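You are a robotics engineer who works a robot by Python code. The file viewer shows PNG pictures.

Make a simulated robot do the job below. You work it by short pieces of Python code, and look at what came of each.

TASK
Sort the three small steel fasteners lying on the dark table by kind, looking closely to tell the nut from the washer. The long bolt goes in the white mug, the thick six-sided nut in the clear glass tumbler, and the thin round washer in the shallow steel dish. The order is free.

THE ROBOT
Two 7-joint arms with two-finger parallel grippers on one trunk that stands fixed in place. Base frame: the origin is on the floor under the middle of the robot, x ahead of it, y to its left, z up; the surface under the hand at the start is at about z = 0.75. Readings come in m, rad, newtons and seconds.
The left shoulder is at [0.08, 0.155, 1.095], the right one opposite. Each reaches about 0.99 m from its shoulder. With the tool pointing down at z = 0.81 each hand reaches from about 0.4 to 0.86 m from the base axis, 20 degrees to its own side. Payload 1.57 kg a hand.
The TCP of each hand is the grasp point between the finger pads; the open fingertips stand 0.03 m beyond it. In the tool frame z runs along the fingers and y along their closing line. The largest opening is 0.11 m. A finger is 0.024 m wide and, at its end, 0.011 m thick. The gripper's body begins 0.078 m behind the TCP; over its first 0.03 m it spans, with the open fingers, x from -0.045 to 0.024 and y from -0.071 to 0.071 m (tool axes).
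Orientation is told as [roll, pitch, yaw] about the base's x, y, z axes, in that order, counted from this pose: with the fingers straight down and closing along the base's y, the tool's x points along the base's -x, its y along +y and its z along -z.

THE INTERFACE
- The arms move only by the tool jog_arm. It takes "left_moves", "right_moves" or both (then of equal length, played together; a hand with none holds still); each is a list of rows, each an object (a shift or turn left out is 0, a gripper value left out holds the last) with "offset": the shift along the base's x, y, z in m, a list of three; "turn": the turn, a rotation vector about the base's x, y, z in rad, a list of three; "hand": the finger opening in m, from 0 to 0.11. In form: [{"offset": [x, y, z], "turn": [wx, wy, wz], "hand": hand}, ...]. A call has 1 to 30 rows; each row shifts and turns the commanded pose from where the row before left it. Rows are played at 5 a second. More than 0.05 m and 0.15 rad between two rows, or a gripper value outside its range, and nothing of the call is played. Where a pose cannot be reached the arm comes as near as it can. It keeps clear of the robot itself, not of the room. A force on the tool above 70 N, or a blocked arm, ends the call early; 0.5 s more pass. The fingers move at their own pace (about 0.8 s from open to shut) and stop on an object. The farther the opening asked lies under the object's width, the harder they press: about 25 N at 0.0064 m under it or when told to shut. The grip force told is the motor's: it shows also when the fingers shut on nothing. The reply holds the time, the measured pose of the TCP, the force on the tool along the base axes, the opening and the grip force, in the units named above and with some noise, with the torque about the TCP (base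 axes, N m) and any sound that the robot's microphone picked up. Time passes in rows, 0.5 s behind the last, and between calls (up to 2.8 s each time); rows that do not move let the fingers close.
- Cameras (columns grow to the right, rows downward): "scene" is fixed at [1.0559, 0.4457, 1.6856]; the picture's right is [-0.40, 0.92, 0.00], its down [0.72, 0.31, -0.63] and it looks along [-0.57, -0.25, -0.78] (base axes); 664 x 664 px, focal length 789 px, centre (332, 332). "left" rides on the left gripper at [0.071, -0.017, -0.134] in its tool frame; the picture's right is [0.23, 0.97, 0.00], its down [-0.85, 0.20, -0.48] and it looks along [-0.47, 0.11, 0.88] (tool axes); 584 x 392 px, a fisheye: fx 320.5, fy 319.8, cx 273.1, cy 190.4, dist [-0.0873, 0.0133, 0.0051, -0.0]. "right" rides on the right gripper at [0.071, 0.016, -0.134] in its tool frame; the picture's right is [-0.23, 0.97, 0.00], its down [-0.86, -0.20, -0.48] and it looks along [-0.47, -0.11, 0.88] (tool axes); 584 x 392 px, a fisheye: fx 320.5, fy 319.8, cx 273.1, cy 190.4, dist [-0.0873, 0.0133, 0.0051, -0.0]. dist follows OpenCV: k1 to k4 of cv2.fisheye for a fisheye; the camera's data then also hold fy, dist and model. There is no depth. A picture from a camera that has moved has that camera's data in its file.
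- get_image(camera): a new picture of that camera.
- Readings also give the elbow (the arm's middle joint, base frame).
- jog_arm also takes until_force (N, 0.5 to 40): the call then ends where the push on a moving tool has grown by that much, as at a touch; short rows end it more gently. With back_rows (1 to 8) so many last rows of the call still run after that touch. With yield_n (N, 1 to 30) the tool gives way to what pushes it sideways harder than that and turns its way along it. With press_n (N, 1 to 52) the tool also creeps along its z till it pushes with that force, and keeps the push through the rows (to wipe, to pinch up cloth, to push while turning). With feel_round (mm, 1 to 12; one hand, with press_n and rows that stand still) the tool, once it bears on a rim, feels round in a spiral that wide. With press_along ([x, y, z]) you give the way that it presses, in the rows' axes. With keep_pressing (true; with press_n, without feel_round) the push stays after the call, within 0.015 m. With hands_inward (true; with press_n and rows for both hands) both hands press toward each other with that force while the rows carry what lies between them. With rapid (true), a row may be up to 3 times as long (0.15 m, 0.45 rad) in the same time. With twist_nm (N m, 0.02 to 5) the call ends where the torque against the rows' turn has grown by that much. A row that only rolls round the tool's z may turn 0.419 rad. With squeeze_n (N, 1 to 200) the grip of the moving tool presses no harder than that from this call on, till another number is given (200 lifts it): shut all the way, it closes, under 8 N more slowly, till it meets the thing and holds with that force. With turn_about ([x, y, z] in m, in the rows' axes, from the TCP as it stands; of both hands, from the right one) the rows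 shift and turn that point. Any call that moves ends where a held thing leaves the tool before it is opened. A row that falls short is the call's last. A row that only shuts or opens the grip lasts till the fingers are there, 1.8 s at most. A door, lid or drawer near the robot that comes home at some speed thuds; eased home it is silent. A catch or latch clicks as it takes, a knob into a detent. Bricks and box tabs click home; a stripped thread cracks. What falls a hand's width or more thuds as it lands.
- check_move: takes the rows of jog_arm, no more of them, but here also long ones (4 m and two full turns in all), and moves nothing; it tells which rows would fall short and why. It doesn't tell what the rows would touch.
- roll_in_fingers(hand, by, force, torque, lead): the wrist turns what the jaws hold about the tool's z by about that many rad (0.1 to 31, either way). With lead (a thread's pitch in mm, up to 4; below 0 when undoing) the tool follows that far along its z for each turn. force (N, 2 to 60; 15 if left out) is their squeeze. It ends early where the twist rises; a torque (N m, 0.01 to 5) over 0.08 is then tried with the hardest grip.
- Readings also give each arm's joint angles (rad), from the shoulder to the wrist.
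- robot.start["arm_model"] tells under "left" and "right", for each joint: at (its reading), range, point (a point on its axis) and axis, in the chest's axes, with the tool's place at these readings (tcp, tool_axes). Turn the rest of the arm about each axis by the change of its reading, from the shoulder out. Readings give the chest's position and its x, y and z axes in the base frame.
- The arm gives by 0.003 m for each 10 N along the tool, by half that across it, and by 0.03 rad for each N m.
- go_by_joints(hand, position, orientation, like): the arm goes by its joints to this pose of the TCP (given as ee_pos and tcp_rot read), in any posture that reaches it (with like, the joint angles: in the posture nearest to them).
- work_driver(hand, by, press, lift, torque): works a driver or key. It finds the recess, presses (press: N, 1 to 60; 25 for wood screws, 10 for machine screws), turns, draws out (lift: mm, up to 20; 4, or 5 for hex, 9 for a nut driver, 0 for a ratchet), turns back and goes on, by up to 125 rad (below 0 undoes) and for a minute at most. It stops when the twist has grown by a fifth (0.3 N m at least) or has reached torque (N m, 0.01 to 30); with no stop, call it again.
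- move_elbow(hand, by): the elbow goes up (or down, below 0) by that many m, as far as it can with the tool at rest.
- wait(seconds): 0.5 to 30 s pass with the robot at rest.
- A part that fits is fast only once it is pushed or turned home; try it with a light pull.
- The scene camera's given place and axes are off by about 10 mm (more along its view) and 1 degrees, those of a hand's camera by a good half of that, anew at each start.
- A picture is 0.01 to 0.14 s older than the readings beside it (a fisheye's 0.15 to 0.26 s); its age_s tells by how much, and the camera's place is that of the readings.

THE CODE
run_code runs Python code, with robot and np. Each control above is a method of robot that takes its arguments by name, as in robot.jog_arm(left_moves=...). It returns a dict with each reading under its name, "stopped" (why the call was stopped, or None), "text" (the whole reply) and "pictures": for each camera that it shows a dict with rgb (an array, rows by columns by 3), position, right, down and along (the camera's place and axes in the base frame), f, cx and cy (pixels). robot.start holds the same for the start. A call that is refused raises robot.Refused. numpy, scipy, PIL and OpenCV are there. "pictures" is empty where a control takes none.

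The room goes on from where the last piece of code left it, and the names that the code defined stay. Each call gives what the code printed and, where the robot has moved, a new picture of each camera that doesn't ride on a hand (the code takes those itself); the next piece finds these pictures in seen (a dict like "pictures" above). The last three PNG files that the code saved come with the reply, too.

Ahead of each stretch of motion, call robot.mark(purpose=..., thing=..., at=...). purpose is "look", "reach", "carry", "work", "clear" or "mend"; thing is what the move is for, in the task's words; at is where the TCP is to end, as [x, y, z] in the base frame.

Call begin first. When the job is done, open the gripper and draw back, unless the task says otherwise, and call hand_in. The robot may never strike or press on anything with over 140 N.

Request:
begin()

```text
The code runs in /workdir/runs/start0.
clock: 0.0
left_ee_pos: [0.5567, 0.4793, 1.1549]
left_tcp_rot: [-0.001, 0.002, 0.0]
left_force: [-0.1, -0.7, -0.1]
left_torque: [0.0, -0.01, 0.0]
left_finger_gap: 0.11
left_gripper_force: 0.0
left_joint angles: [0.524, 0.414, 0.007, 1.243, -0.141, 1.405, -0.501]
left_elbow: [0.2468, 0.3066, 1.4168]
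right_ee_pos: [0.6445, -0.015, 1.1274]
right_tcp_rot: [-0.003, 0.0, 0.0]
right_force: [0.1, 0.0, 0.0]
right_torque: [-0.01, -0.01, 0.0]
right_finger_gap: 0.1101
right_gripper_force: 0.0
right_joint angles: [-0.307, 0.565, 0.01, 1.285, -0.162, 1.342, 0.356]
right_elbow: [0.3106, -0.1319, 1.4127]
chest position: [0.0838, 0.0016, 1.0939]
chest axes: [[1.0, -0.0002, -0.0034], [0.0002, 1.0, -0.001], [0.0034, 0.001, 1.0]]
at 0 s; pictures: scene
```

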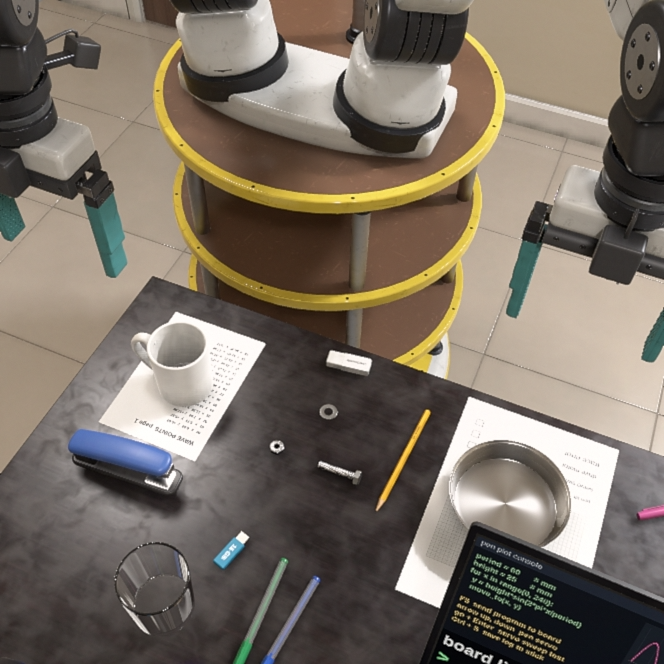

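```python
import cv2, json
from PIL import Image
print(robot.start.keys())
print(robot.start['arm_model'])
P={}
for c in ['scene','left','right']:
    r=robot.get_image(camera=c)
    P[c]=r['pictures'][c]
    print({k:v for k,v in P[c].items() if k!='rgb'})
print(r['text'])
Image.fromarray(P['scene']['rgb'][290:664,50:650]).resize((1800,1122),Image.BICUBIC).save('s.png')
Image.fromarray(P['left']['rgb']).resize((1168,784),Image.BICUBIC).save('l.png')
Image.fromarray(P['right']['rgb']).resize((1168,784),Image.BICUBIC).save('r.png')
```

```text
dict_keys(['stopped', 'text', 'clock', 'left_ee_pos', 'left_tcp_rot', 'left_force', 'left_torque', 'left_finger_gap', 'left_gripper_force', 'left_joint angles', 'left_elbow', 'right_ee_pos', 'right_tcp_rot', 'right_force', 'right_torque', 'right_finger_gap', 'right_gripper_force', 'right_joint angles', 'right_elbow', 'chest position', 'chest axes', 'pictures', 'arm_model'])
{'left': {'at': [0.5236, 0.41364, 0.00628, 1.24215, -0.14207, 1.40551, -0.50056], 'range': [[-2.25147, 2.25147], [-1.46608, 2.05949], [-2.56563, 2.56563], [0.03491, 2.56563], [-2.86234, 2.86234], [-2.00713, 2.00713], [-3.00197, 3.00197]], 'point': [[-0.0032, 0.1301, -0.1476], [-0.0037, 0.1539, 0.0005], [0.0369, 0.1943, 0.1033], [0.1624, 0.3033, 0.3252], [0.2615, 0.3637, 0.3451], [0.4664, 0.4757, 0.3075], [0.4668, 0.4758, 0.2375]], 'axis': [[-0.0034, 0.1583, 0.9874], [-0.4995, 0.8551, -0.1388], [-0.3452, -0.3434, -0.8734], [-0.4945, 0.8576, -0.1417], [-0.8664, -0.4733, 0.159], [-0.4797, 0.8774, -0.0019], [-0.0058, -0.001, 1.0]], 'slides': [False, False, False, False, False, False, False], 'tcp': [0.4678, 0.4759, 0.0645], 'tool_axes': [[-1.0, 0.0002, -0.0058], [0.0002, 1.0, 0.001], [0.0058, 0.001, -1.0]]}, 'right': {'at': [-0.30631, 0.56566, 0.0103, 1.28404, -0.16266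, 1.34198, 0.35622], 'range': [[-2.25147, 2.25147], [-1.46608, 2.05949], [-2.56563, 2.56563], [0.03491, 2.56563], [-2.86234, 2.86234], [-2.00713, 2.00713], [-3.00197, 3.00197]], 'point': [[-0.0032, -0.1321, -0.1478], [-0.0037, -0.1561, 0.0002], [0.0561, -0.1533, 0.1015], [0.2265, -0.1333, 0.3192], [0.3383, -0.0983, 0.3318], [0.5545, -0.018, 0.2796], [0.555, -0.0179, 0.2096]], 'axis': [[0.0034, 0.1603, -0.987], [-0.3021, 0.9411, 0.1518], [0.5081, 0.0242, 0.8609], [-0.3104, 0.9376, 0.1569], [0.9143, 0.3396, -0.2207], [-0.3485, 0.9373, -0.0011], [0.0063, 0.0011, -1.0]], 'slides': [False, False, False, False, False, False, False], 'tcp': [0.5561, -0.0177, 0.0366], 'tool_axes': [[-1.0, 0.0003, -0.0063], [0.0003, 1.0, 0.0011], [0.0063, 0.0011, -1.0]]}}
{'position': array([1.0559, 0.4457, 1.6856]), 'right': array([-0.3965,  0.918 ,  0.    ]), 'down': array([ 0.7158,  0.3092, -0.6262]), 'along': array([-0.5748, -0.2483, -0.7797]), 'f': 789.0, 'cx': 332.0, 'cy': 332.0, 'age_s': 0.046}
{'position': array([0.4853, 0.4612, 1.2872]), 'right': array([-0.228 ,  0.9736, -0.0025]), 'down': array([0.8552, 0.2015, 0.4775]), 'along': array([ 0.4654,  0.1068, -0.8786]), 'f': 320.5, 'cx': 273.1, 'cy': 190.4, 'fy': 319.8, 'dist': array([-0.0873,  0.0133,  0.0051, -0.    ]), 'model': 'fisheye', 'age_s': 0.194}
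{'position': array([0.5746, 0.0022, 1.2619]), 'right': array([ 2.290e-01,  9.734e-01, -9.000e-04]), 'down': array([ 0.8553, -0.2007,  0.4775]), 'along': array([ 0.4646, -0.1102, -0.8786]), 'f': 320.5, 'cx': 273.1, 'cy': 190.4, 'fy': 319.8, 'dist': array([-0.0873,  0.0133,  0.0051, -0.    ]), 'model': 'fisheye', 'age_s': 0.196}
taken
at 0 s; pictures: s.png, l.png, r.png
```

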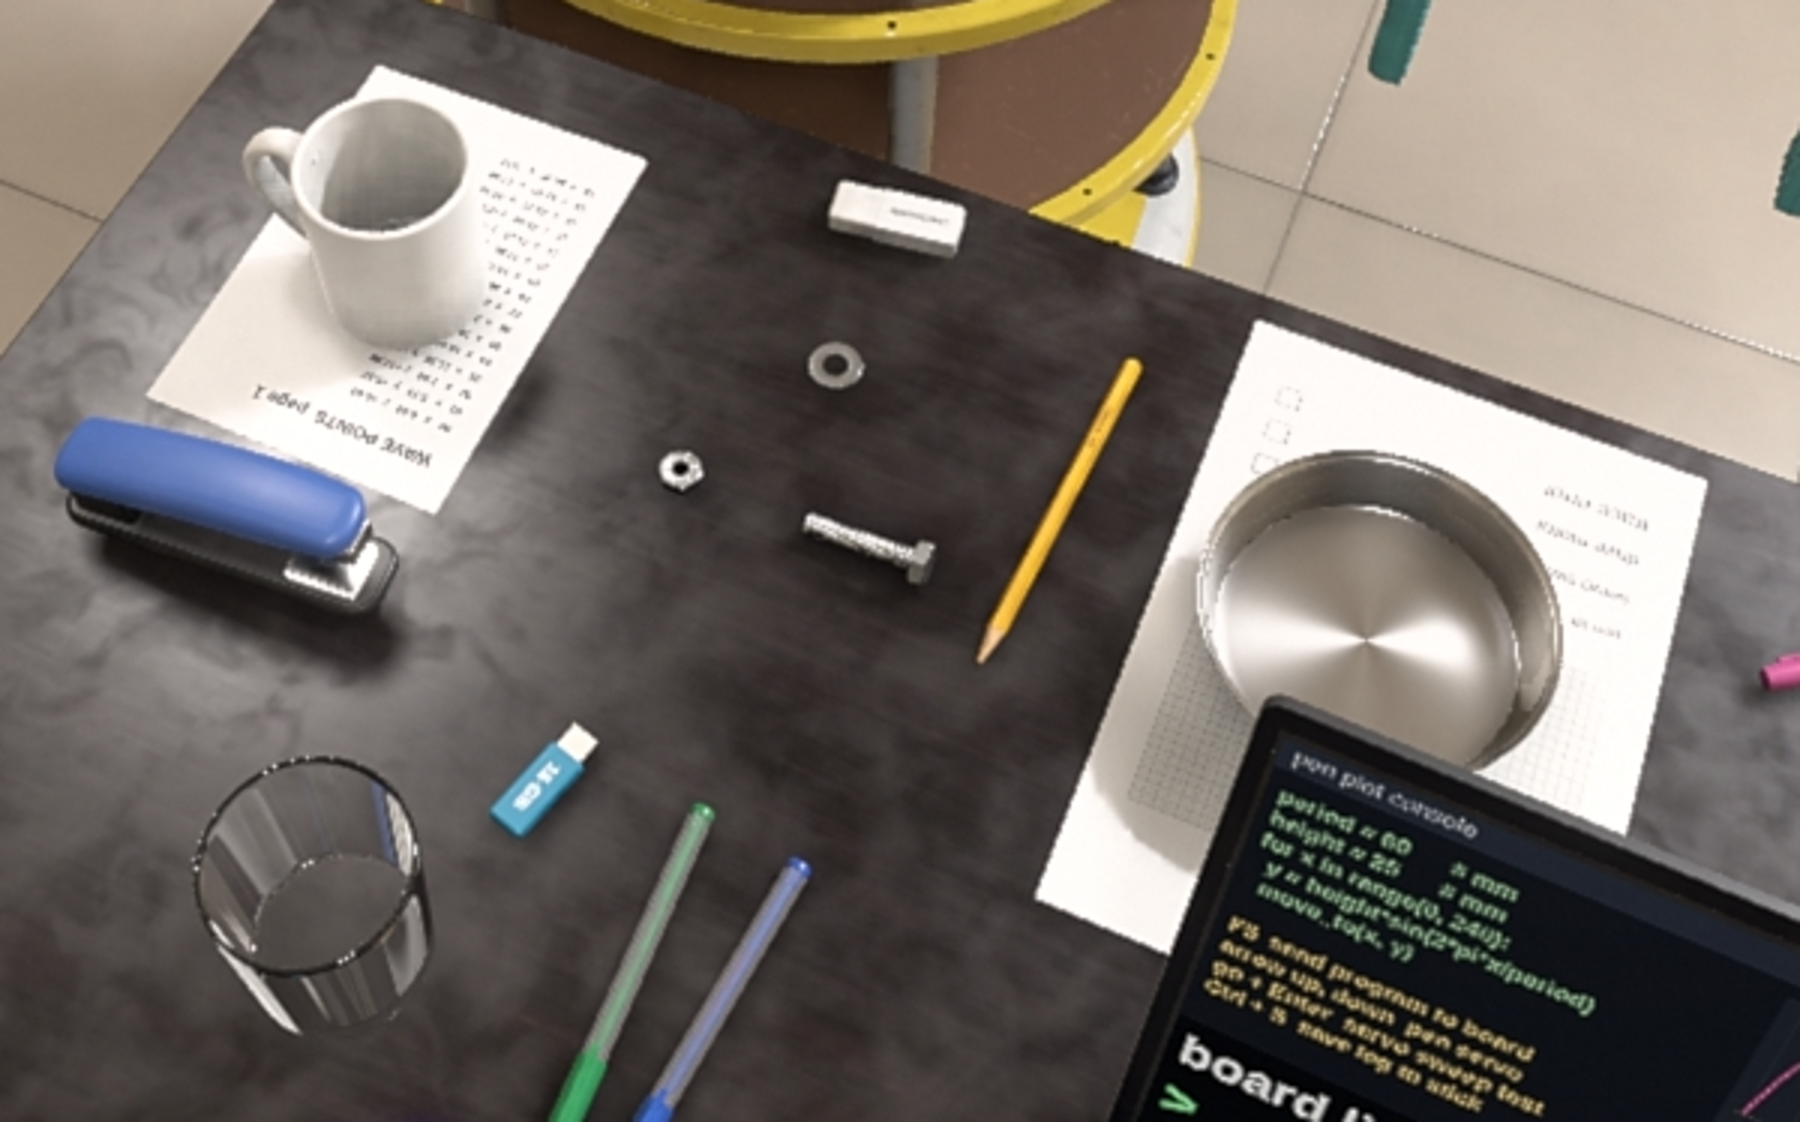

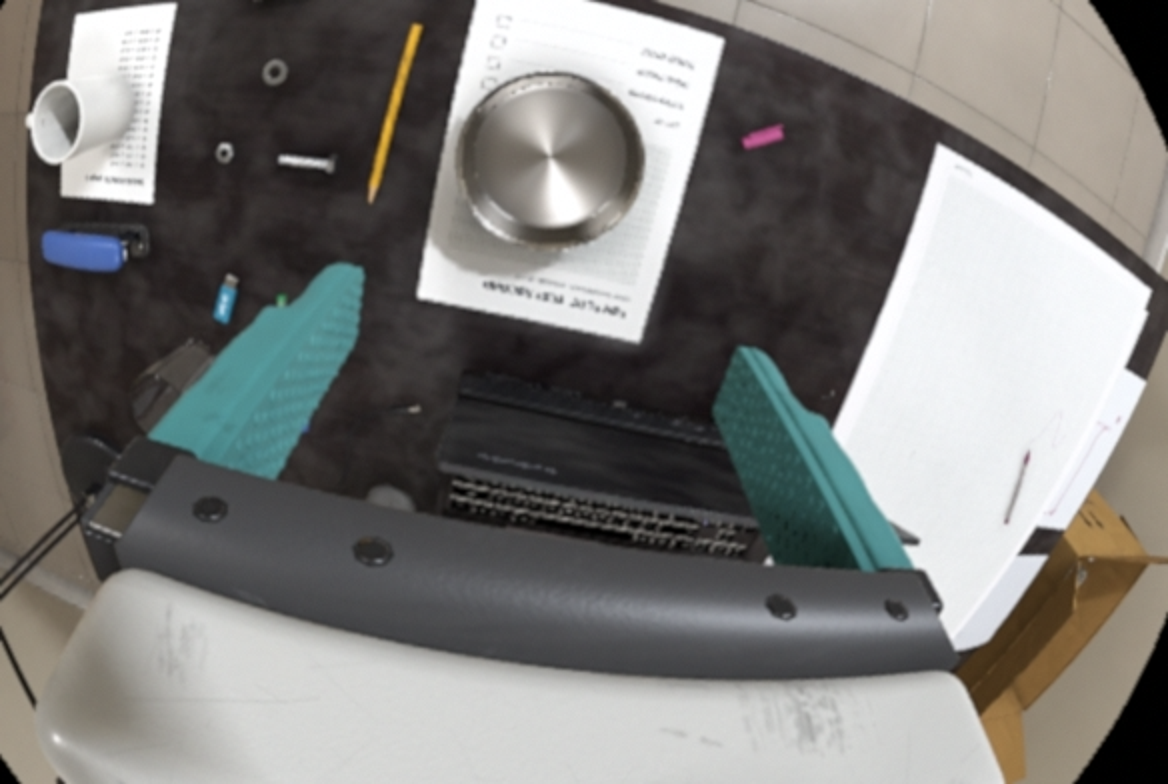

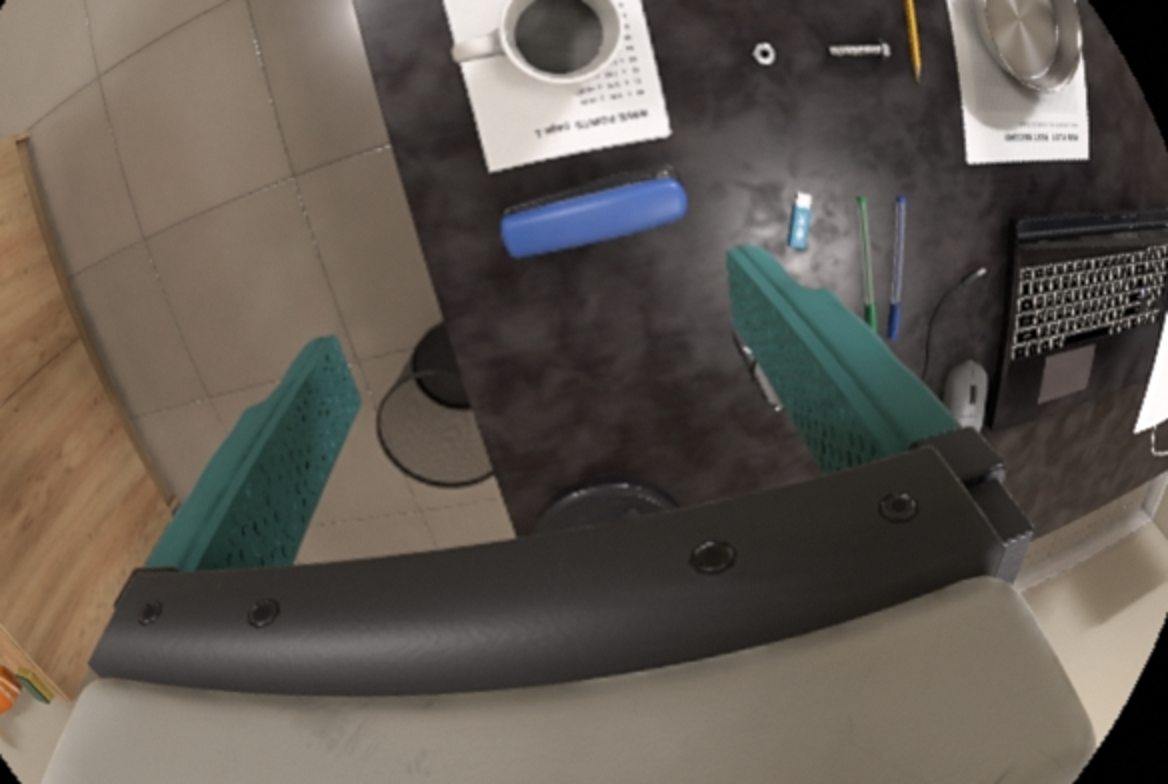

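```python
from scipy.spatial.transform import Rotation as Rot
def ray(p,u,v):
    if p.get('model')=='fisheye':
        K=np.array([[p['f'],0,p['cx']],[0,p['fy'],p['cy']],[0,0,1.]])
        x,y=cv2.fisheye.undistortPoints(np.array([[[u,v]]],float),K,np.array(p['dist'],float))[0,0]
    else:
        x,y=(u-p['cx'])/p['f'],(v-p['cy'])/p['f']
    d=x*np.array(p['right'])+y*np.array(p['down'])+np.array(p['along'])
    return np.array(p['position']),d/np.linalg.norm(d)
def onz(p,u,v,z):
    o,d=ray(p,u,v); return o+d*(z-o[2])/d[2]
def proj(p,X):
    X=np.atleast_2d(np.array(X,float))-p['position']
    c=np.stack([X@p['right'],X@p['down'],X@p['along']],1)
    if p.get('model')=='fisheye':
        r=np.hypot(c[:,0],c[:,1]); th=np.arctan2(r,c[:,2]); k=p['dist']
        td=th*(1+k[0]*th**2+k[1]*th**4+k[2]*th**6+k[3]*th**8)
        return np.stack([p['f']*td*c[:,0]/r+p['cx'],p['fy']*td*c[:,1]/r+p['cy']],1)
    return np.stack([p['f']*c[:,0]/c[:,2]+p['cx'],p['f']*c[:,1]/c[:,2]+p['cy']],1)
def tri(obs):
    A=np.zeros((3,3));b=np.zeros(3);R=[ray(*o) for o in obs]
    for o,d in R:
        M=np.eye(3)-np.outer(d,d);A+=M;b+=M@o
    X=np.linalg.solve(A,b)
    return X.round(4),[round(float(np.linalg.norm(np.cross(X-o,d))),4) for o,d in R]
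def crop(p,u,v,h,s,name=None):
    im=Image.fromarray(p['rgb']).crop((u-h,v-h,u+h,v+h)).resize((2*h*s,2*h*s),Image.BICUBIC)
    if name: im.save(name)
    return im
np.set_printoptions(precision=4,suppress=True)
S=lambda u,v:(P['scene'],(u+.5)/3-.5+50,(v+.5)/3-.5+290)
L=lambda u,v:(P['left'],(u+.5)/2-.5,(v+.5)/2-.5)
R=lambda u,v:(P['right'],(u+.5)/2-.5,(v+.5)/2-.5)
pts={'nut':[S(681,468),L(224,152),R(764,53)],
'washer':[S(835,365),L(274,72)],
'bolt_tip':[S(806,521),L(279,160),R(829,50)],
'bolt_head':[S(922,563),L(331,164),R(886,50)],
'pencil_tip':[S(980,662),L(371,204),R(919,81)],
'paper1 c':[S(437,513),L(153,204),R(670,135)],
'paper1 d':[S(148,396),L(61,195),R(491,171)],
'paper1 b':[S(648,159),L(177,3)],
'paper2 d':[S(1036,897),L(418,297),R(968,162)],
'paper2 b':[S(1707,482),L(724,39)],
'dish c':[S(1366,642),L(550,158),R(1021,22)],
'usb':[S(586,731),L(232,276),R(805,194)],
'lap top corner':[S(1268,697),L(440,467)],
}
for k,o in pts.items():
    print(k,tri(o),[onz(*a,0.75)[:2] for a in o])
```

```text
nut (array([0.5921, 0.1749, 0.7678]), [0.0118, 0.0135, 0.0045]) [array([0.5785, 0.1573]), array([0.6017, 0.1787]), array([0.5881, 0.1809])]
washer (array([0.5172, 0.2164, 0.7696]), [0.012, 0.012]) [array([0.4998, 0.1994]), array([0.5212, 0.2204])]
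bolt_tip (array([0.5936, 0.2356, 0.7681]), [0.0106, 0.0129, 0.005]) [array([0.5809, 0.2205]), array([0.6037, 0.2398]), array([0.5891, 0.2432])]
bolt_head (array([0.5929, 0.2899, 0.7731]), [0.0095, 0.0098, 0.0032]) [array([0.5797, 0.2761]), array([0.6011, 0.2922]), array([0.5905, 0.3039])]
pencil_tip (array([0.6232, 0.3286, 0.765 ]), [0.0096, 0.0115, 0.004]) [array([0.6138, 0.3169]), array([0.6321, 0.3356]), array([0.6206, 0.3369])]
paper1 c (array([0.6525, 0.085 , 0.7593]), [0.0135, 0.0155, 0.0058]) [array([0.6428, 0.067 ]), array([0.6625, 0.094 ]), array([0.6479, 0.0863])]
paper1 d (array([ 0.6529, -0.0626,  0.7601]), [0.0162, 0.0165, 0.0076]) [array([ 0.6421, -0.0868]), array([ 0.6635, -0.0541]), array([ 0.6471, -0.0614])]
paper1 b (array([0.4477, 0.087 , 0.7675]), [0.0158, 0.0158]) [array([0.4246, 0.0643]), array([0.4527, 0.0931])]
paper2 d (array([0.7042, 0.3844, 0.7588]), [0.0089, 0.0097, 0.0034]) [array([0.7005, 0.3749]), array([0.7114, 0.3924]), array([0.7029, 0.3901])]
paper2 b (array([0.4197, 0.586 , 0.7786]), [0.0037, 0.0037]) [array([0.401 , 0.5866]), array([0.4152, 0.5969])]
dish c (array([0.5555, 0.472 , 0.7767]), [0.0064, 0.0077, 0.0018]) [array([0.539 , 0.4664]), array([0.5613, 0.4805]), array([0.5538, 0.4955])]
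usb (array([0.7167, 0.1925, 0.7627]), [0.0123, 0.0125, 0.0035]) [array([0.7089, 0.1762]), array([0.7259, 0.1988]), array([0.7166, 0.1976])]
lap top corner (array([0.7064, 0.444 , 0.9977]), [0.0061, 0.0061]) [array([0.5804, 0.4351]), array([0.8956, 0.4408])]
at 0 s; pictures: none, as the robot has not moved
```

```python
def avg(c,n=4):
    ps=[robot.get_image(camera=c)['pictures'][c] for i in range(n)]
    p=dict(ps[-1]); p['rgb']=np.mean([q['rgb'].astype(float) for q in ps],0).round().astype(np.uint8)
    for k in ['position','right','down','along']:
        p[k]=np.mean([q[k] for q in ps],0)
    return p
for c in P: P[c]=avg(c)
for c in P: print(c,{k:v for k,v in P[c].items() if k in ['position','right','down','along']})
from PIL import ImageDraw
def sheet(items,name,h=20,s=10,cols=4):
    rows=(len(items)+cols-1)//cols
    W=2*h*s
    out=Image.new('RGB',(W*cols,W*rows))
    for i,it in enumerate(items):
        p,u,v=it[:3]
        ui,vi=int(round(u)),int(round(v))
        im=crop(p,ui,vi,h,s); d=ImageDraw.Draw(im)
        x,y=(u-ui+h+.5)*s,(v-vi+h+.5)*s
        d.line([x-6,y,x+6,y],fill=(255,0,0));d.line([x,y-6,x,y+6],fill=(255,0,0))
        d.text((3,3),f"{i}: {u:.1f},{v:.1f}",fill=(255,255,0))
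        out.paste(im,((i%cols)*W,(i//cols)*W))
    out.save(name)
sheet([S(681,468),S(835,365),S(870,545),(P['scene'],113,274),(P['scene'],514,316),(P['scene'],650,358),(P['scene'],12,237),L(350,266),L(745,349),R(325,338),R(738,248),R(764,53)],'a.png')
```

```text
scene {'position': array([1.0559, 0.4457, 1.6856]), 'right': array([-0.3965,  0.918 ,  0.    ]), 'down': array([ 0.7158,  0.3092, -0.6262]), 'along': array([-0.5748, -0.2483, -0.7797])}
left {'position': array([0.4853, 0.4612, 1.2872]), 'right': array([-0.228 ,  0.9736, -0.0025]), 'down': array([0.8552, 0.2015, 0.4775]), 'along': array([ 0.4654,  0.1068, -0.8786])}
right {'position': array([0.5746, 0.0022, 1.2619]), 'right': array([ 0.229 ,  0.9734, -0.0009]), 'down': array([ 0.8553, -0.2007,  0.4775]), 'along': array([ 0.4646, -0.1102, -0.8786])}
at 0 s; pictures: a.png
```

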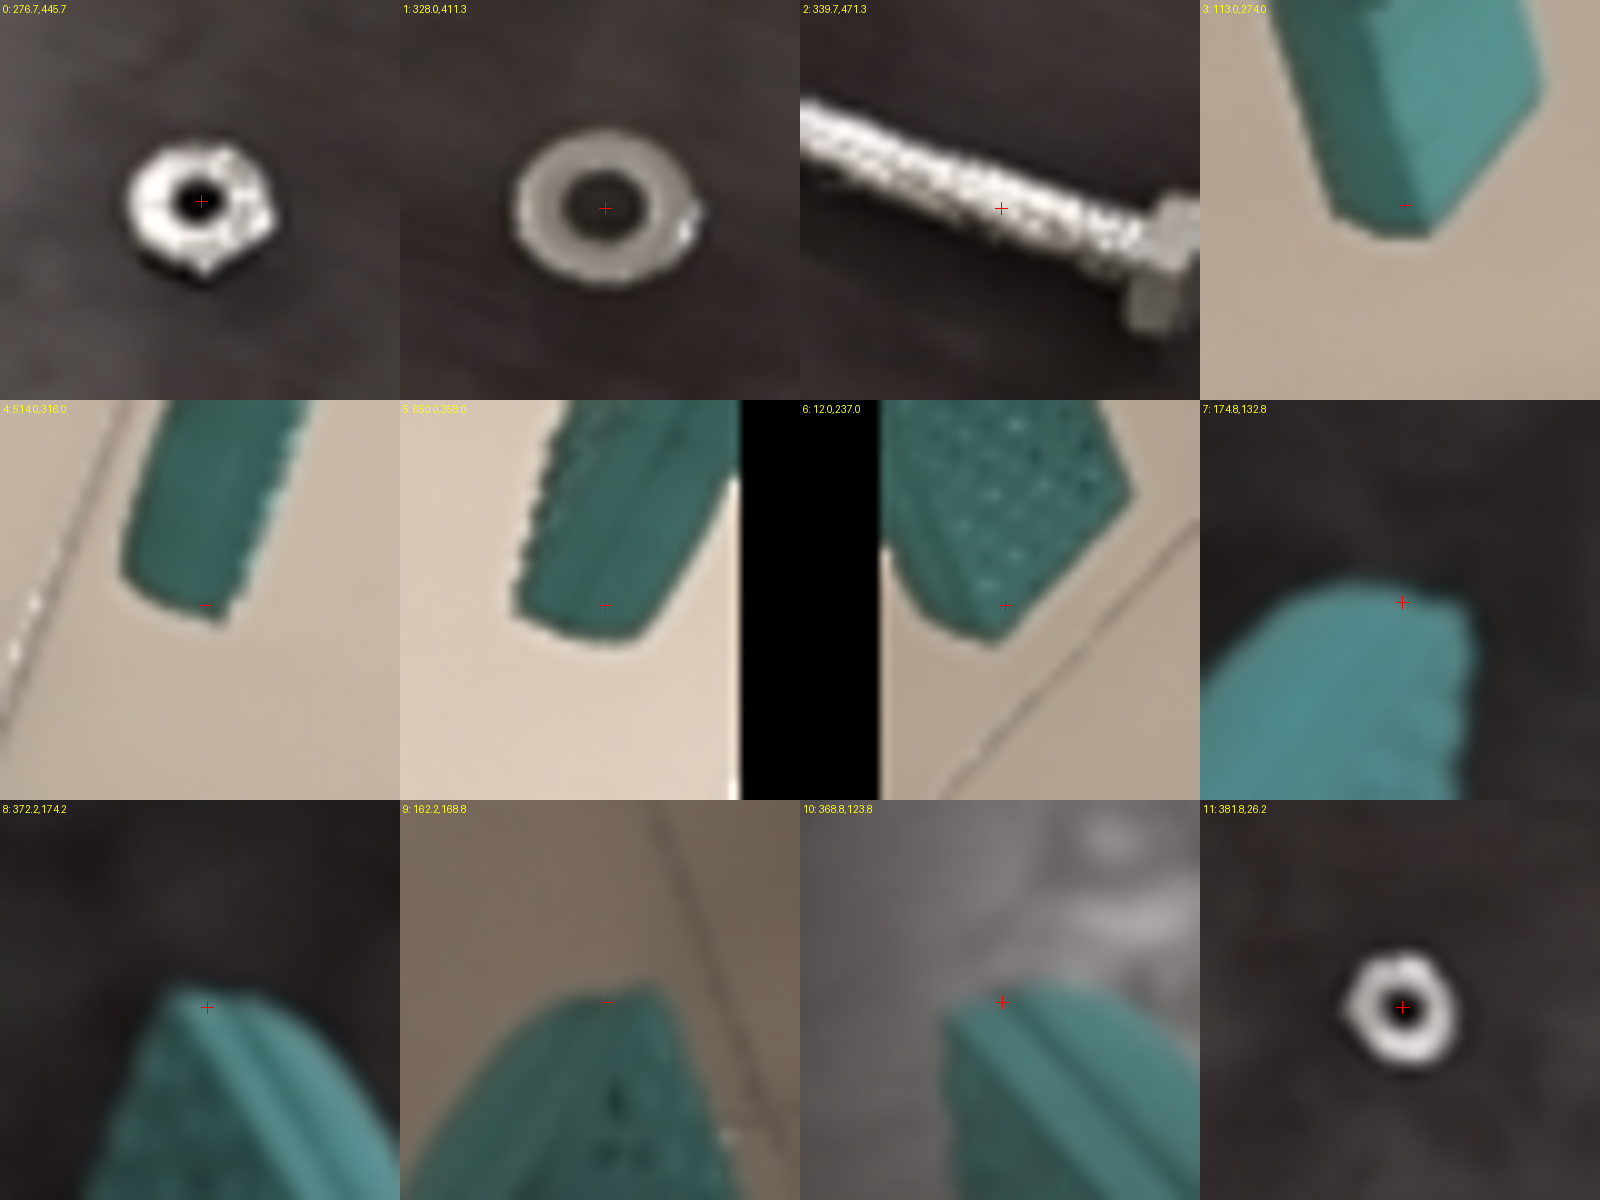

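```python
from scipy.optimize import least_squares
R0=np.diag([-1.,1,-1])
def toolR(rpy): return Rot.from_euler('xyz',rpy).as_matrix()@R0
st=robot.start
T0={h:(np.array(st[h+'_ee_pos']),toolR(st[h+'_tcp_rot'])) for h in ['left','right']}
for c in P: P[c]['cam']=c
def tp(h,x): return T0[h][0]+T0[h][1]@np.array(x)
known=[((P['scene'],106.0,275.3),tp('right',[-.012,.055,.03])),
((P['scene'],516.1,318.1),tp('left',[-.012,-.055,.03])),
((P['scene'],640.8,358.7),tp('left',[-.012,.055,.03])),
((P['scene'],11.2,241.2),tp('right',[-.012,-.055,.03])),
((P['scene'],25.0,226.0),tp('right',[.012,-.055,.03])),
((P['left'],181.1,132.8),tp('left',[.012,-.055,.03])),
((P['left'],368.3,172.3),tp('left',[.012,.055,.03])),
(L(713,410),tp('left',[-.012,.055,.03])),
((P['right'],167.7,167.1),tp('right',[.012,-.055,.03])),
((P['right'],362.5,124.7),tp('right',[.012,.055,.03])),
(R(362,400),tp('right',[-.012,-.055,.03]))]
for o,X in known: print(o[0]['cam'],o[1:],proj(o[0],X)[0]-o[1:])
its=[]
for k in ['paper1 c','paper1 d','paper1 b','paper2 d','paper2 b','dish c','washer','nut','pencil_tip']: its+=pts[k]
def fix(o):
    for c in P:
        if np.allclose(P[c]['position'],o[0]['position'],atol=.002): return (P[c],o[1],o[2])
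pts={k:[fix(o) for o in v] for k,v in pts.items()}
sheet([fix(o) for o in its],'a.png',h=12,s=11,cols=6)
```

```text
scene (106.0, 275.3) [11.8686 13.7776]
scene (516.1, 318.1) [5.3839 9.1872]
scene (640.8, 358.7) [2.6878 7.0748]
scene (11.2, 241.2) [16.1453 16.2198]
scene (25.0, 226.0) [16.4559 16.3275]
left (181.1, 132.8) [ 2.0769 -4.841 ]
left (368.3, 172.3) [ 4.7257 -2.595 ]
left (356.25, 204.75) [ 3.0313 -0.5049]
right (167.7, 167.1) [ 7.8343 -1.3792]
right (362.5, 124.7) [ 1.4757 -0.6586]
right (180.75, 199.75) [8.2862 0.5723]
at 0 s; pictures: a.png
```

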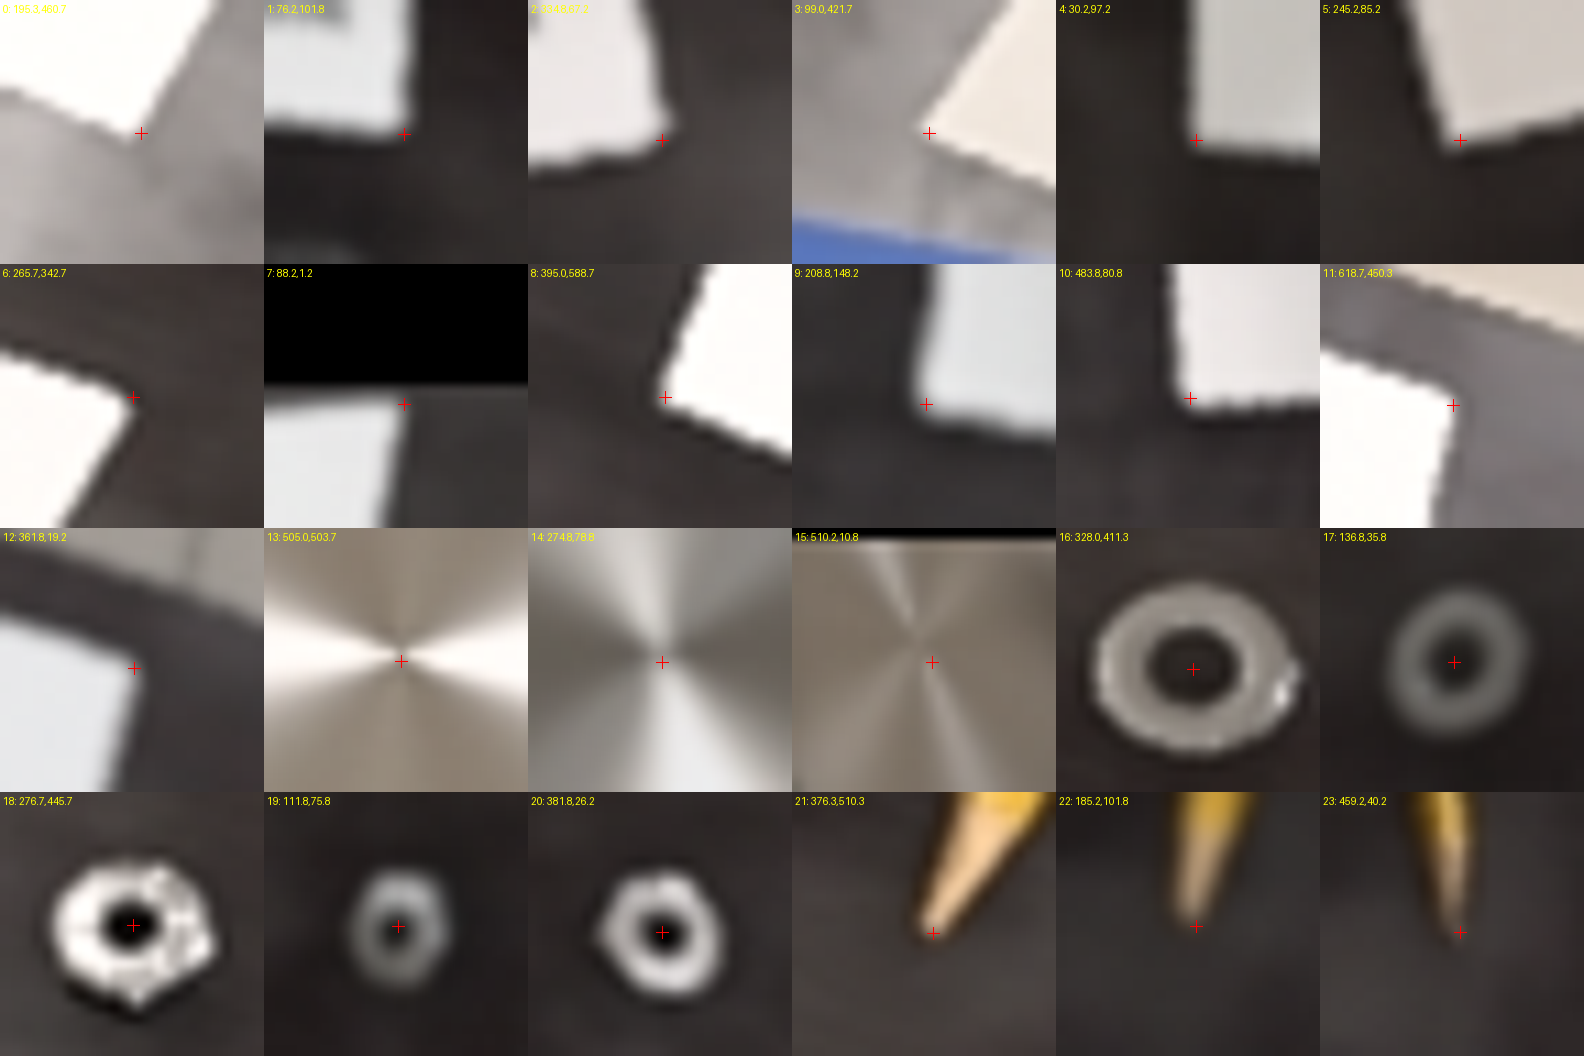

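```python
Ps,Pl,Pr=P['scene'],P['left'],P['right']
feat={ # name:(height over table or None, obs)
'p1c':(0,[(Ps,194.6,461.3),(Pl,76.5,102.2),(Pr,335.9,67.2)]),
'p1d':(0,[(Ps,98.0,421.5),(Pl,29.7,98.0),(Pr,244.2,86.3)]),
'p1b':(0,[(Ps,265.6,343.3),(Pl,88.4,0.5)]),
'p2d':(0,[(Ps,394.6,589.0),(Pl,207.7,149.1),(Pr,483.0,81.6)]),
'p2b':(0,[(Ps,618.8,449.8),(Pl,362.4,18.8)]),
'dish':(0.002,[(Ps,505,503.3),(Pl,274.8,78.3),(Pr,509.1,9.6)]),
'washer':(0.002,[(Ps,328,411.0),(Pl,137,35.8)]),
'nut':(0.008,[(Ps,276.4,445.7),(Pl,111.7,76.1),(Pr,381.8,26.2)]),
'pencil':(0.0035,[(Ps,376.0,510.5),(Pl,184.6,101.8),(Pr,459.0,40.4)]),
}
cams=['scene','left','right']
def corr(p,C):
    e=C[p['cam']]
    M=np.stack([p['right'],p['down'],p['along']],1)
    M2=M@Rot.from_rotvec(e[3:]).as_matrix()
    q=dict(p); q['position']=p['position']+M@e[:3]; q['right'],q['down'],q['along']=M2.T
    return q
zprior=[0.75,0.01]
def BA(verbose=True):
    names=list(feat)
    x0=np.concatenate([np.zeros(18),[0.75]]+[onz(*feat[k][1][0],0.75+(feat[k][0] or 0)) for k in names])
    def res(x,pr=False):
        C={c:x[6*i:6*i+6] for i,c in enumerate(cams)}
        r=[C['scene']/np.array([.008,.008,.015,.015,.015,.015]),C['left']/np.array([.004,.004,.007,.009,.009,.009]),C['right']/np.array([.004,.004,.007,.009,.009,.009]),[(x[18]-zprior[0])/zprior[1]]]
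        for o,X in known:
            e=proj(corr(o[0],C),X)[0]-o[1:]; r.append(e/1.5)
            if pr: print('known',o[0]['cam'],e)
        for i,k in enumerate(names):
            X=x[19+3*i:22+3*i]; h,obs=feat[k]
            if h is not None: r.append([(X[2]-x[18]-h)/0.001])
            es=[proj(corr(o[0],C),X)[0]-o[1:] for o in obs]
            r+= [e/0.6 for e in es]
            if pr: print(k,X,np.round(es,1).tolist())
        return np.concatenate(r)
    s=least_squares(res,x0,x_scale=0.01)
    res(s.x,verbose)
    C={c:s.x[6*i:6*i+6] for i,c in enumerate(cams)}
    cov=np.linalg.inv(s.jac.T@s.jac)
    print(C,'zt',s.x[18],'+-',np.sqrt(cov[18,18]))
    return C,s.x[18],{k:s.x[19+3*i:22+3*i] for i,k in enumerate(names)}
C,zt,X=BA()
cc=lambda o:(corr(o[0],C),o[1],o[2])
for k in ['bolt_tip','bolt_head','lap top corner']: print(k,tri([cc(o) for o in pts[k]]))
def fitcirc(obs,z0):
    def r(x): return [np.linalg.norm(onz(*cc(o),x[2])[:2]-x[:2])-x[3] for o in obs]
    c=np.mean([onz(*cc(o),z0) for o in obs],0)
    s=least_squares(r,[c[0],c[1],z0,.04]); return s.x,np.abs(s.fun).max()
print('mug',fitcirc([S(390,95),S(474,160),S(380,237),S(292,175),S(450,212),S(320,120),L(58,80),L(30,128),L(55,164),L(84,118),R(499,30),R(560,83),R(622,30)],.85))
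print('dish',fitcirc([S(1360,451),S(1199,590),S(1562,635),S(1490,765),S(1235,495),S(1510,520),L(550,71),L(457,160),L(645,160),L(550,249),R(1045,92),R(1082,35),R(984,10)],.79))
gl=[S(320,757),S(195,870),S(300,976),S(424,860),S(235,790),S(395,790),S(390,935),S(220,945)]
gb=[S(350,853),S(256,935),S(285,878),S(405,872)]
for z in [.83,.84,.85,.86,.87]:
    Q=np.array([onz(*cc(o),z)[:2] for o in gl]); s=least_squares(lambda x:np.linalg.norm(Q-x[:2],axis=1)-x[2],[*Q.mean(0),.04]); print(z,s.x)
Q=np.array([onz(*cc(o),zt+.008)[:2] for o in gb]); s=least_squares(lambda x:np.linalg.norm(Q-x[:2],axis=1)-x[2],[*Q.mean(0)+[.02,0],.04]); print('base',s.x)
```

```text
known scene [-1.3096 -0.1869]
known scene [ 0.9146 -0.3274]
known scene [-0.4108 -0.7508]
known scene [0.396  0.5513]
known scene [1.2427 0.3918]
known left [ 0.8248 -0.2713]
known left [ 0.1588 -0.4564]
known left [-0.7744  1.3005]
known right [-0.1767 -1.2374]
known right [-0.7525 -0.2601]
known right [0.6276 1.481 ]
p1c [0.652  0.09   0.7518] [[0.3, 0.1], [-0.4, -0.3], [-0.0, 0.3]]
p1d [ 0.6525 -0.0593  0.7525] [[-0.4, 0.4], [0.3, -0.3], [-0.0, -0.5]]
p1b [0.4398 0.089  0.7515] [[0.2, -0.2], [-0.3, 0.3]]
p2d [0.7052 0.3887 0.751 ] [[-0.3, -0.5], [0.4, 0.2], [0.5, 0.4]]
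p2b [0.4082 0.5986 0.7513] [[0.2, -0.5], [-0.2, 0.6]]
dish [0.5506 0.4796 0.7564] [[-0.3, 1.4], [0.5, -0.8], [-1.1, -0.8]]
washer [0.5113 0.2193 0.7536] [[0.2, -0.1], [-0.2, 0.1]]
nut [0.5911 0.1791 0.759 ] [[-0.1, -0.3], [-0.3, 0.1], [0.5, 0.1]]
pencil [0.6225 0.3329 0.7549] [[0.0, -0.2], [-0.0, -0.1], [0.3, 0.4]]
{'scene': array([-0.0027, -0.0008,  0.0153, -0.0151,  0.0139, -0.0081]), 'left': array([ 0.003 ,  0.0008, -0.0039,  0.0127, -0.0071,  0.0068]), 'right': array([ 0.0019, -0.0024,  0.0053, -0.0083,  0.0078, -0.0081])} zt 0.7518243731326354 +- 0.0031616942489174128
bolt_tip (array([0.5922, 0.2399, 0.7571]), [0.0003, 0.0008, 0.0008])
bolt_head (array([0.5915, 0.2946, 0.762 ]), [0.0015, 0.0021, 0.0013])
lap top corner (array([0.707 , 0.4475, 0.9912]), [0.0012, 0.0012])
mug (array([0.5513, 0.0198, 0.846 , 0.0398]), np.float64(0.0023539347865088045))
dish (array([0.5508, 0.4793, 0.7896, 0.0745]), np.float64(0.0019150081774944039))
0.83 [0.8285 0.1475 0.0407]
0.84 [0.8311 0.151  0.0403]
0.85 [0.8337 0.1544 0.0398]
0.86 [0.8363 0.1579 0.0393]
0.87 [0.8389 0.1613 0.0388]
base [0.8296 0.1493 0.0329]
at 0 s; pictures: none, as the robot has not moved
```

```python
from scipy.spatial.transform import Slerp
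last=robot.start
def pose(h,r=None):
    r=r or last
    return np.array(r[h+'_ee_pos']),Rot.from_euler('xyz',r[h+'_tcp_rot'])
def curve(pts,rad=0.05):
    pts=[np.array(p,float) for p in pts]; out=[pts[0]]
    for i in range(1,len(pts)-1):
        a,b,c=pts[i-1:i+2]; la,lc=np.linalg.norm(a-b),np.linalg.norm(c-b)
        r=rad[i-1] if hasattr(rad,'__len__') else rad
        ra=min(r,la*(1 if i==1 else .5)); rc=min(r,lc*(1 if i==len(pts)-2 else .5))
        A=b+(a-b)/la*ra; B=b+(c-b)/lc*rc
        out+=[(1-t)**2*A+2*t*(1-t)*b+t*t*B for t in np.linspace(0,1,20)]
    out.append(pts[-1]); out=np.array(out)
    s=np.r_[0,np.cumsum(np.linalg.norm(np.diff(out,axis=0),axis=1))]
    return out,s
def path(h,pts,rpy=None,hand=None,step=0.04,astep=0.13,rad=0.05,span=(0,1),nmin=2,start=None,hand_from=0):
    p0,r0=start or pose(h)
    r1=r0 if rpy is None else Rot.from_euler('xyz',rpy)
    out,s=curve([p0]+list(pts),rad); w=(r1*r0.inv()).as_rotvec()
    for n in range(nmin,31):
        t=(np.arange(n)+.5); v=np.minimum(1,np.minimum(t,n-t)/2.2); f=np.r_[0,np.cumsum(v)]/v.sum()
        Q=np.stack([np.interp(f*s[-1],s,out[:,k]) for k in range(3)],1)
        g=np.clip((f-span[0])/(span[1]-span[0]),0,1)
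        if np.diff(f).max()*s[-1]<=step and np.diff(g).max()*np.linalg.norm(w)<=astep: break
    rows=[]
    for i in range(n):
        row={'offset':(Q[i+1]-Q[i]).tolist(),'turn':(w*(g[i+1]-g[i])).tolist()}
        if hand is not None and f[i]>=hand_from: row['hand']=hand
        rows.append(row)
    return rows
def show(r,hs):
    print('t',r['clock'],'stopped',r['stopped'])
    for h in hs: print(h,*[f"{k}={r[h+'_'+k]}" for k in ['ee_pos','tcp_rot','force','torque','finger_gap','gripper_force']])
    for l in r['text'].split('\n'):
        if not l.startswith(('left_','right_','chest','clock')): print('  >',l)
def jog(left=None,right=None,**kw):
    global last
    if left and right:
        n=max(len(left),len(right)); left=left+[{}]*(n-len(left)); right=right+[{}]*(n-len(right))
    a={}
    if left: a['left_moves']=left
    if right: a['right_moves']=right
    last=robot.jog_arm(**a,**kw); show(last,[k[:-6] for k in a]); return last
def chk(h,poses):
    p,r=pose(h); rows=[]
    for q,rpy in poses:
        r1=Rot.from_euler('xyz',rpy); rows.append({'offset':(np.array(q)-p).tolist(),'turn':(r1*r.inv()).as_rotvec().tolist()}); p,r=np.array(q),r1
    print(robot.check_move(**{h+'_moves':rows})['text'])
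H=np.pi/2
chk('right',[([.592,.27,.84],[0,0,H]),([.592,.27,.78],[0,0,H]),([.58,.2,.91],[0,0,H]),([.551,.02,.91],[0,0,H]),([.551,.02,.80],[0,0,H]),([.551,.02,.95],[0,0,H]),([.55,-.15,1.05],[0,0,H])])
chk('left',[([.591,.179,.84],[0,0,0]),([.591,.179,.78],[0,0,0]),([.62,.179,.91],[0,0,0]),([.83,.15,.90],[0,0,0]),([.83,.15,.80],[0,0,0])])
print('lamp',onz(*cc(R(608,520)),.77),onz(*cc(L(90,462)),.77))
print(proj(corr(Ps,C),[[.83,.15,1.0],[.83,.15,1.2],[.88,.10,1.2]]))
def ortho(p,c,z,half=0.04,n=600,name=None,marks=[]):
    # top view: up=+x, left=+y
    g=np.linspace(half,-half,n); Y,Xx=np.meshgrid(g,g)
    W=np.stack([Xx.ravel()+c[0],Y.ravel()+c[1],np.full(n*n,z)],1)
    uv=proj(corr(p,C),W).astype(np.float32)
    im=Image.fromarray(cv2.remap(p['rgb'],uv[:,0].reshape(n,n),uv[:,1].reshape(n,n),cv2.INTER_CUBIC)); d=ImageDraw.Draw(im)
    for t in np.arange(-int(half*100),int(half*100)+1)*.01:
        k=(half-t)/(2*half)*(n-1)
        d.line([k,n/2-4,k,n/2+4],fill=(255,0,0)); d.line([n/2-4,k,n/2+4,k],fill=(255,0,0))
    for m in marks:
        u=(half-(m[1]-c[1]))/(2*half)*(n-1); v=(half-(m[0]-c[0]))/(2*half)*(n-1); rr=m[2]/(2*half)*(n-1)
        d.ellipse([u-rr,v-rr,u+rr,v+rr],outline=(0,255,0))
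    if name: im.save(name)
    return im
def side(ims,name):
    o=Image.new('RGB',(sum(i.width for i in ims),max(i.height for i in ims))); x=0
    for i in ims: o.paste(i,(x,0)); x+=i.width
    o.save(name)
side([ortho(p,X['nut'],.759,.02,500) for p in (Ps,Pl,Pr)],'a.png')
side([ortho(p,[.592,.27],.758,.04,500) for p in (Ps,Pl,Pr)],'b.png')
```

```text
every row is in reach
left hand would fall short: row 4, 5 (row 4: the arm is stretched; short by 0.006 m and 0.0 rad; no clear posture reaches the last pose from here; it does with the tool turned by [0.0, -0.262, 0.0] rad about the base axes)
lamp [ 1.0094 -0.0286  0.77  ] [ 1.0043 -0.0417  0.77  ]
[[123.787  511.7378]
 [ 70.0826 390.313 ]
 [-32.576  420.9868]]
at 0 s; pictures: scene, a.png, b.png
```

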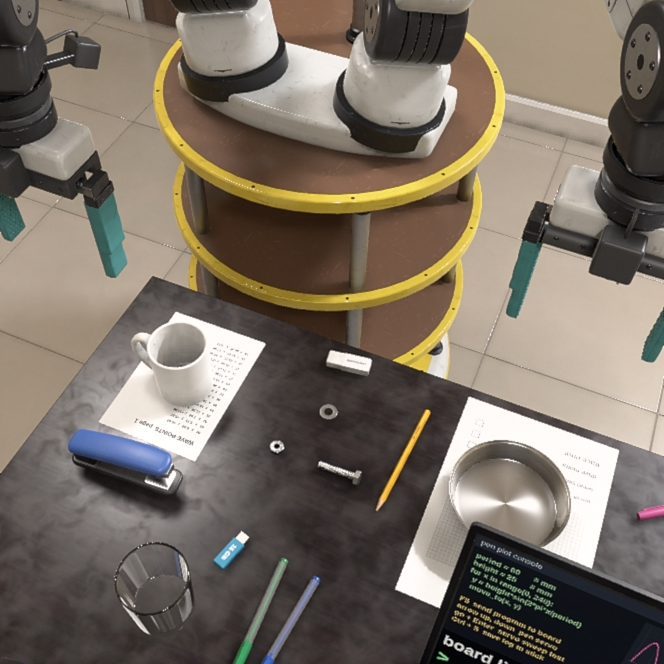

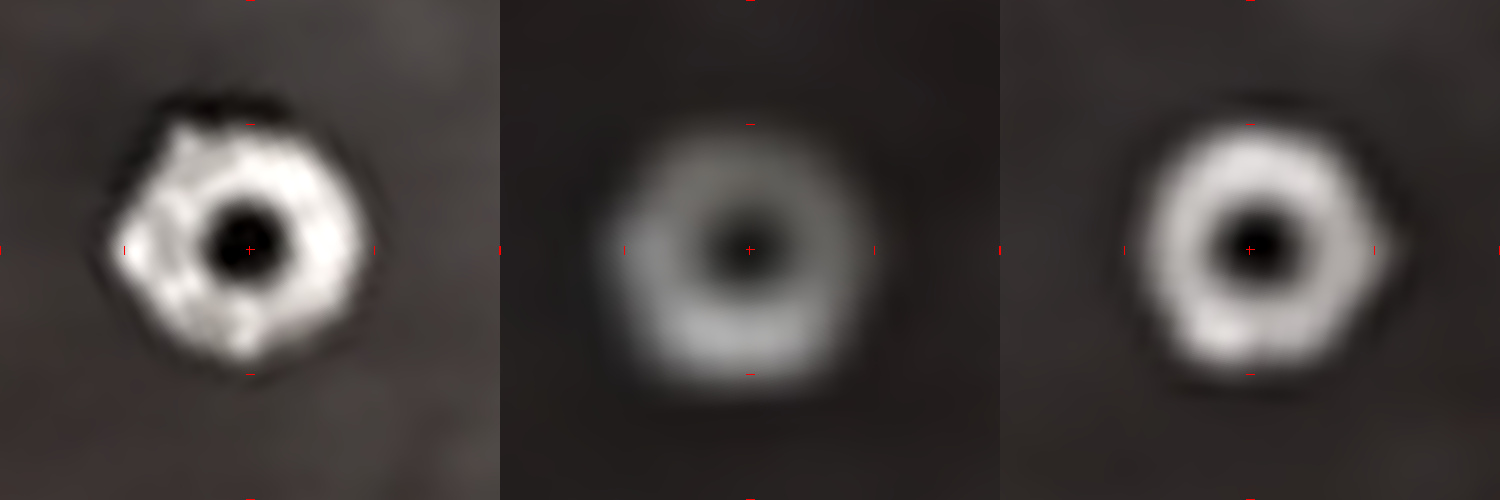

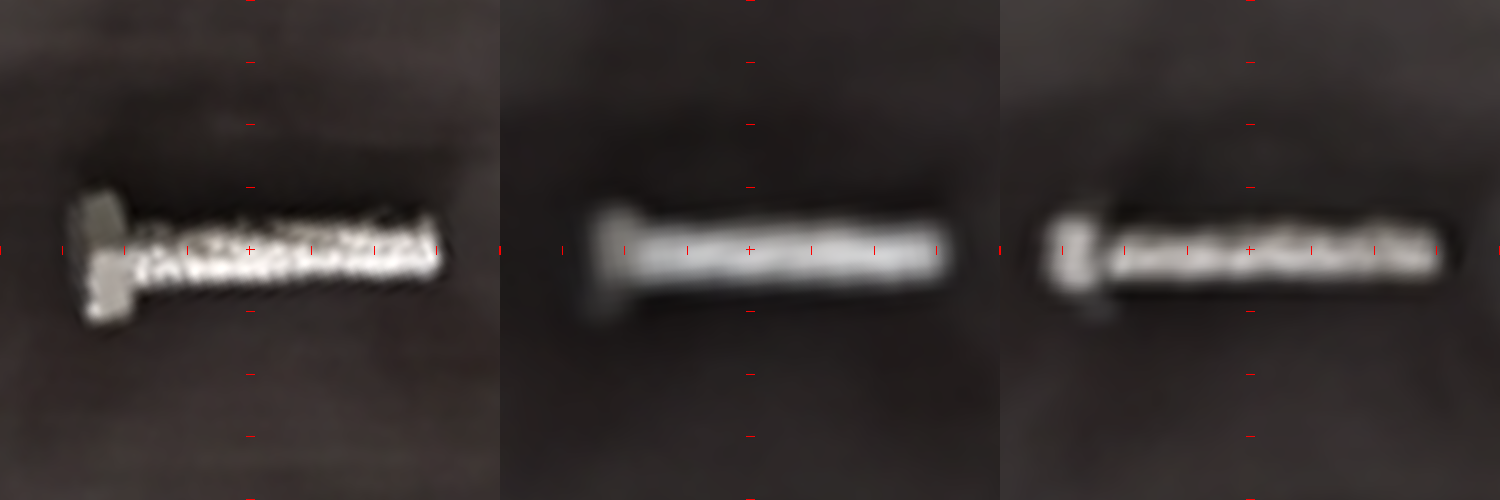

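```python
robot.mark(purpose='reach',thing='long bolt',at=[0.5915,0.269,0.783])
rows=path('right',[[0.5915,0.269,0.90],[0.5915,0.269,0.825]],rpy=[0,0,H+0.025],hand=0.04,step=0.045,astep=0.14,rad=0.12,span=(0,0.93))
print(len(rows))
jog(right=rows)
def pic(c,n=2):
    p=avg(c,n); p['cam']=c; return p
Pr1=pic('right'); Ps1=pic('scene'); r1=last
Image.fromarray(Pr1['rgb']).resize((1168,784),Image.BICUBIC).save('r.png')
side([ortho(Pr1,[.592,.27],.758,.04,600),ortho(Pr1,X['washer'],.753,.04,600)],'b.png')
```

```text
15
t 4.1 stopped None
right ee_pos=[0.5881, 0.2687, 0.8267] tcp_rot=[-0.002, 0.0, 1.592] force=[0.0, -0.2, 0.4] torque=[-0.03, 0.0, 0.0] finger_gap=0.0402 gripper_force=0.1
  > right joints allow a turn about the tool's z of: [4.363, -2.618]
at 4 s; pictures: scene, r.png, b.png
```

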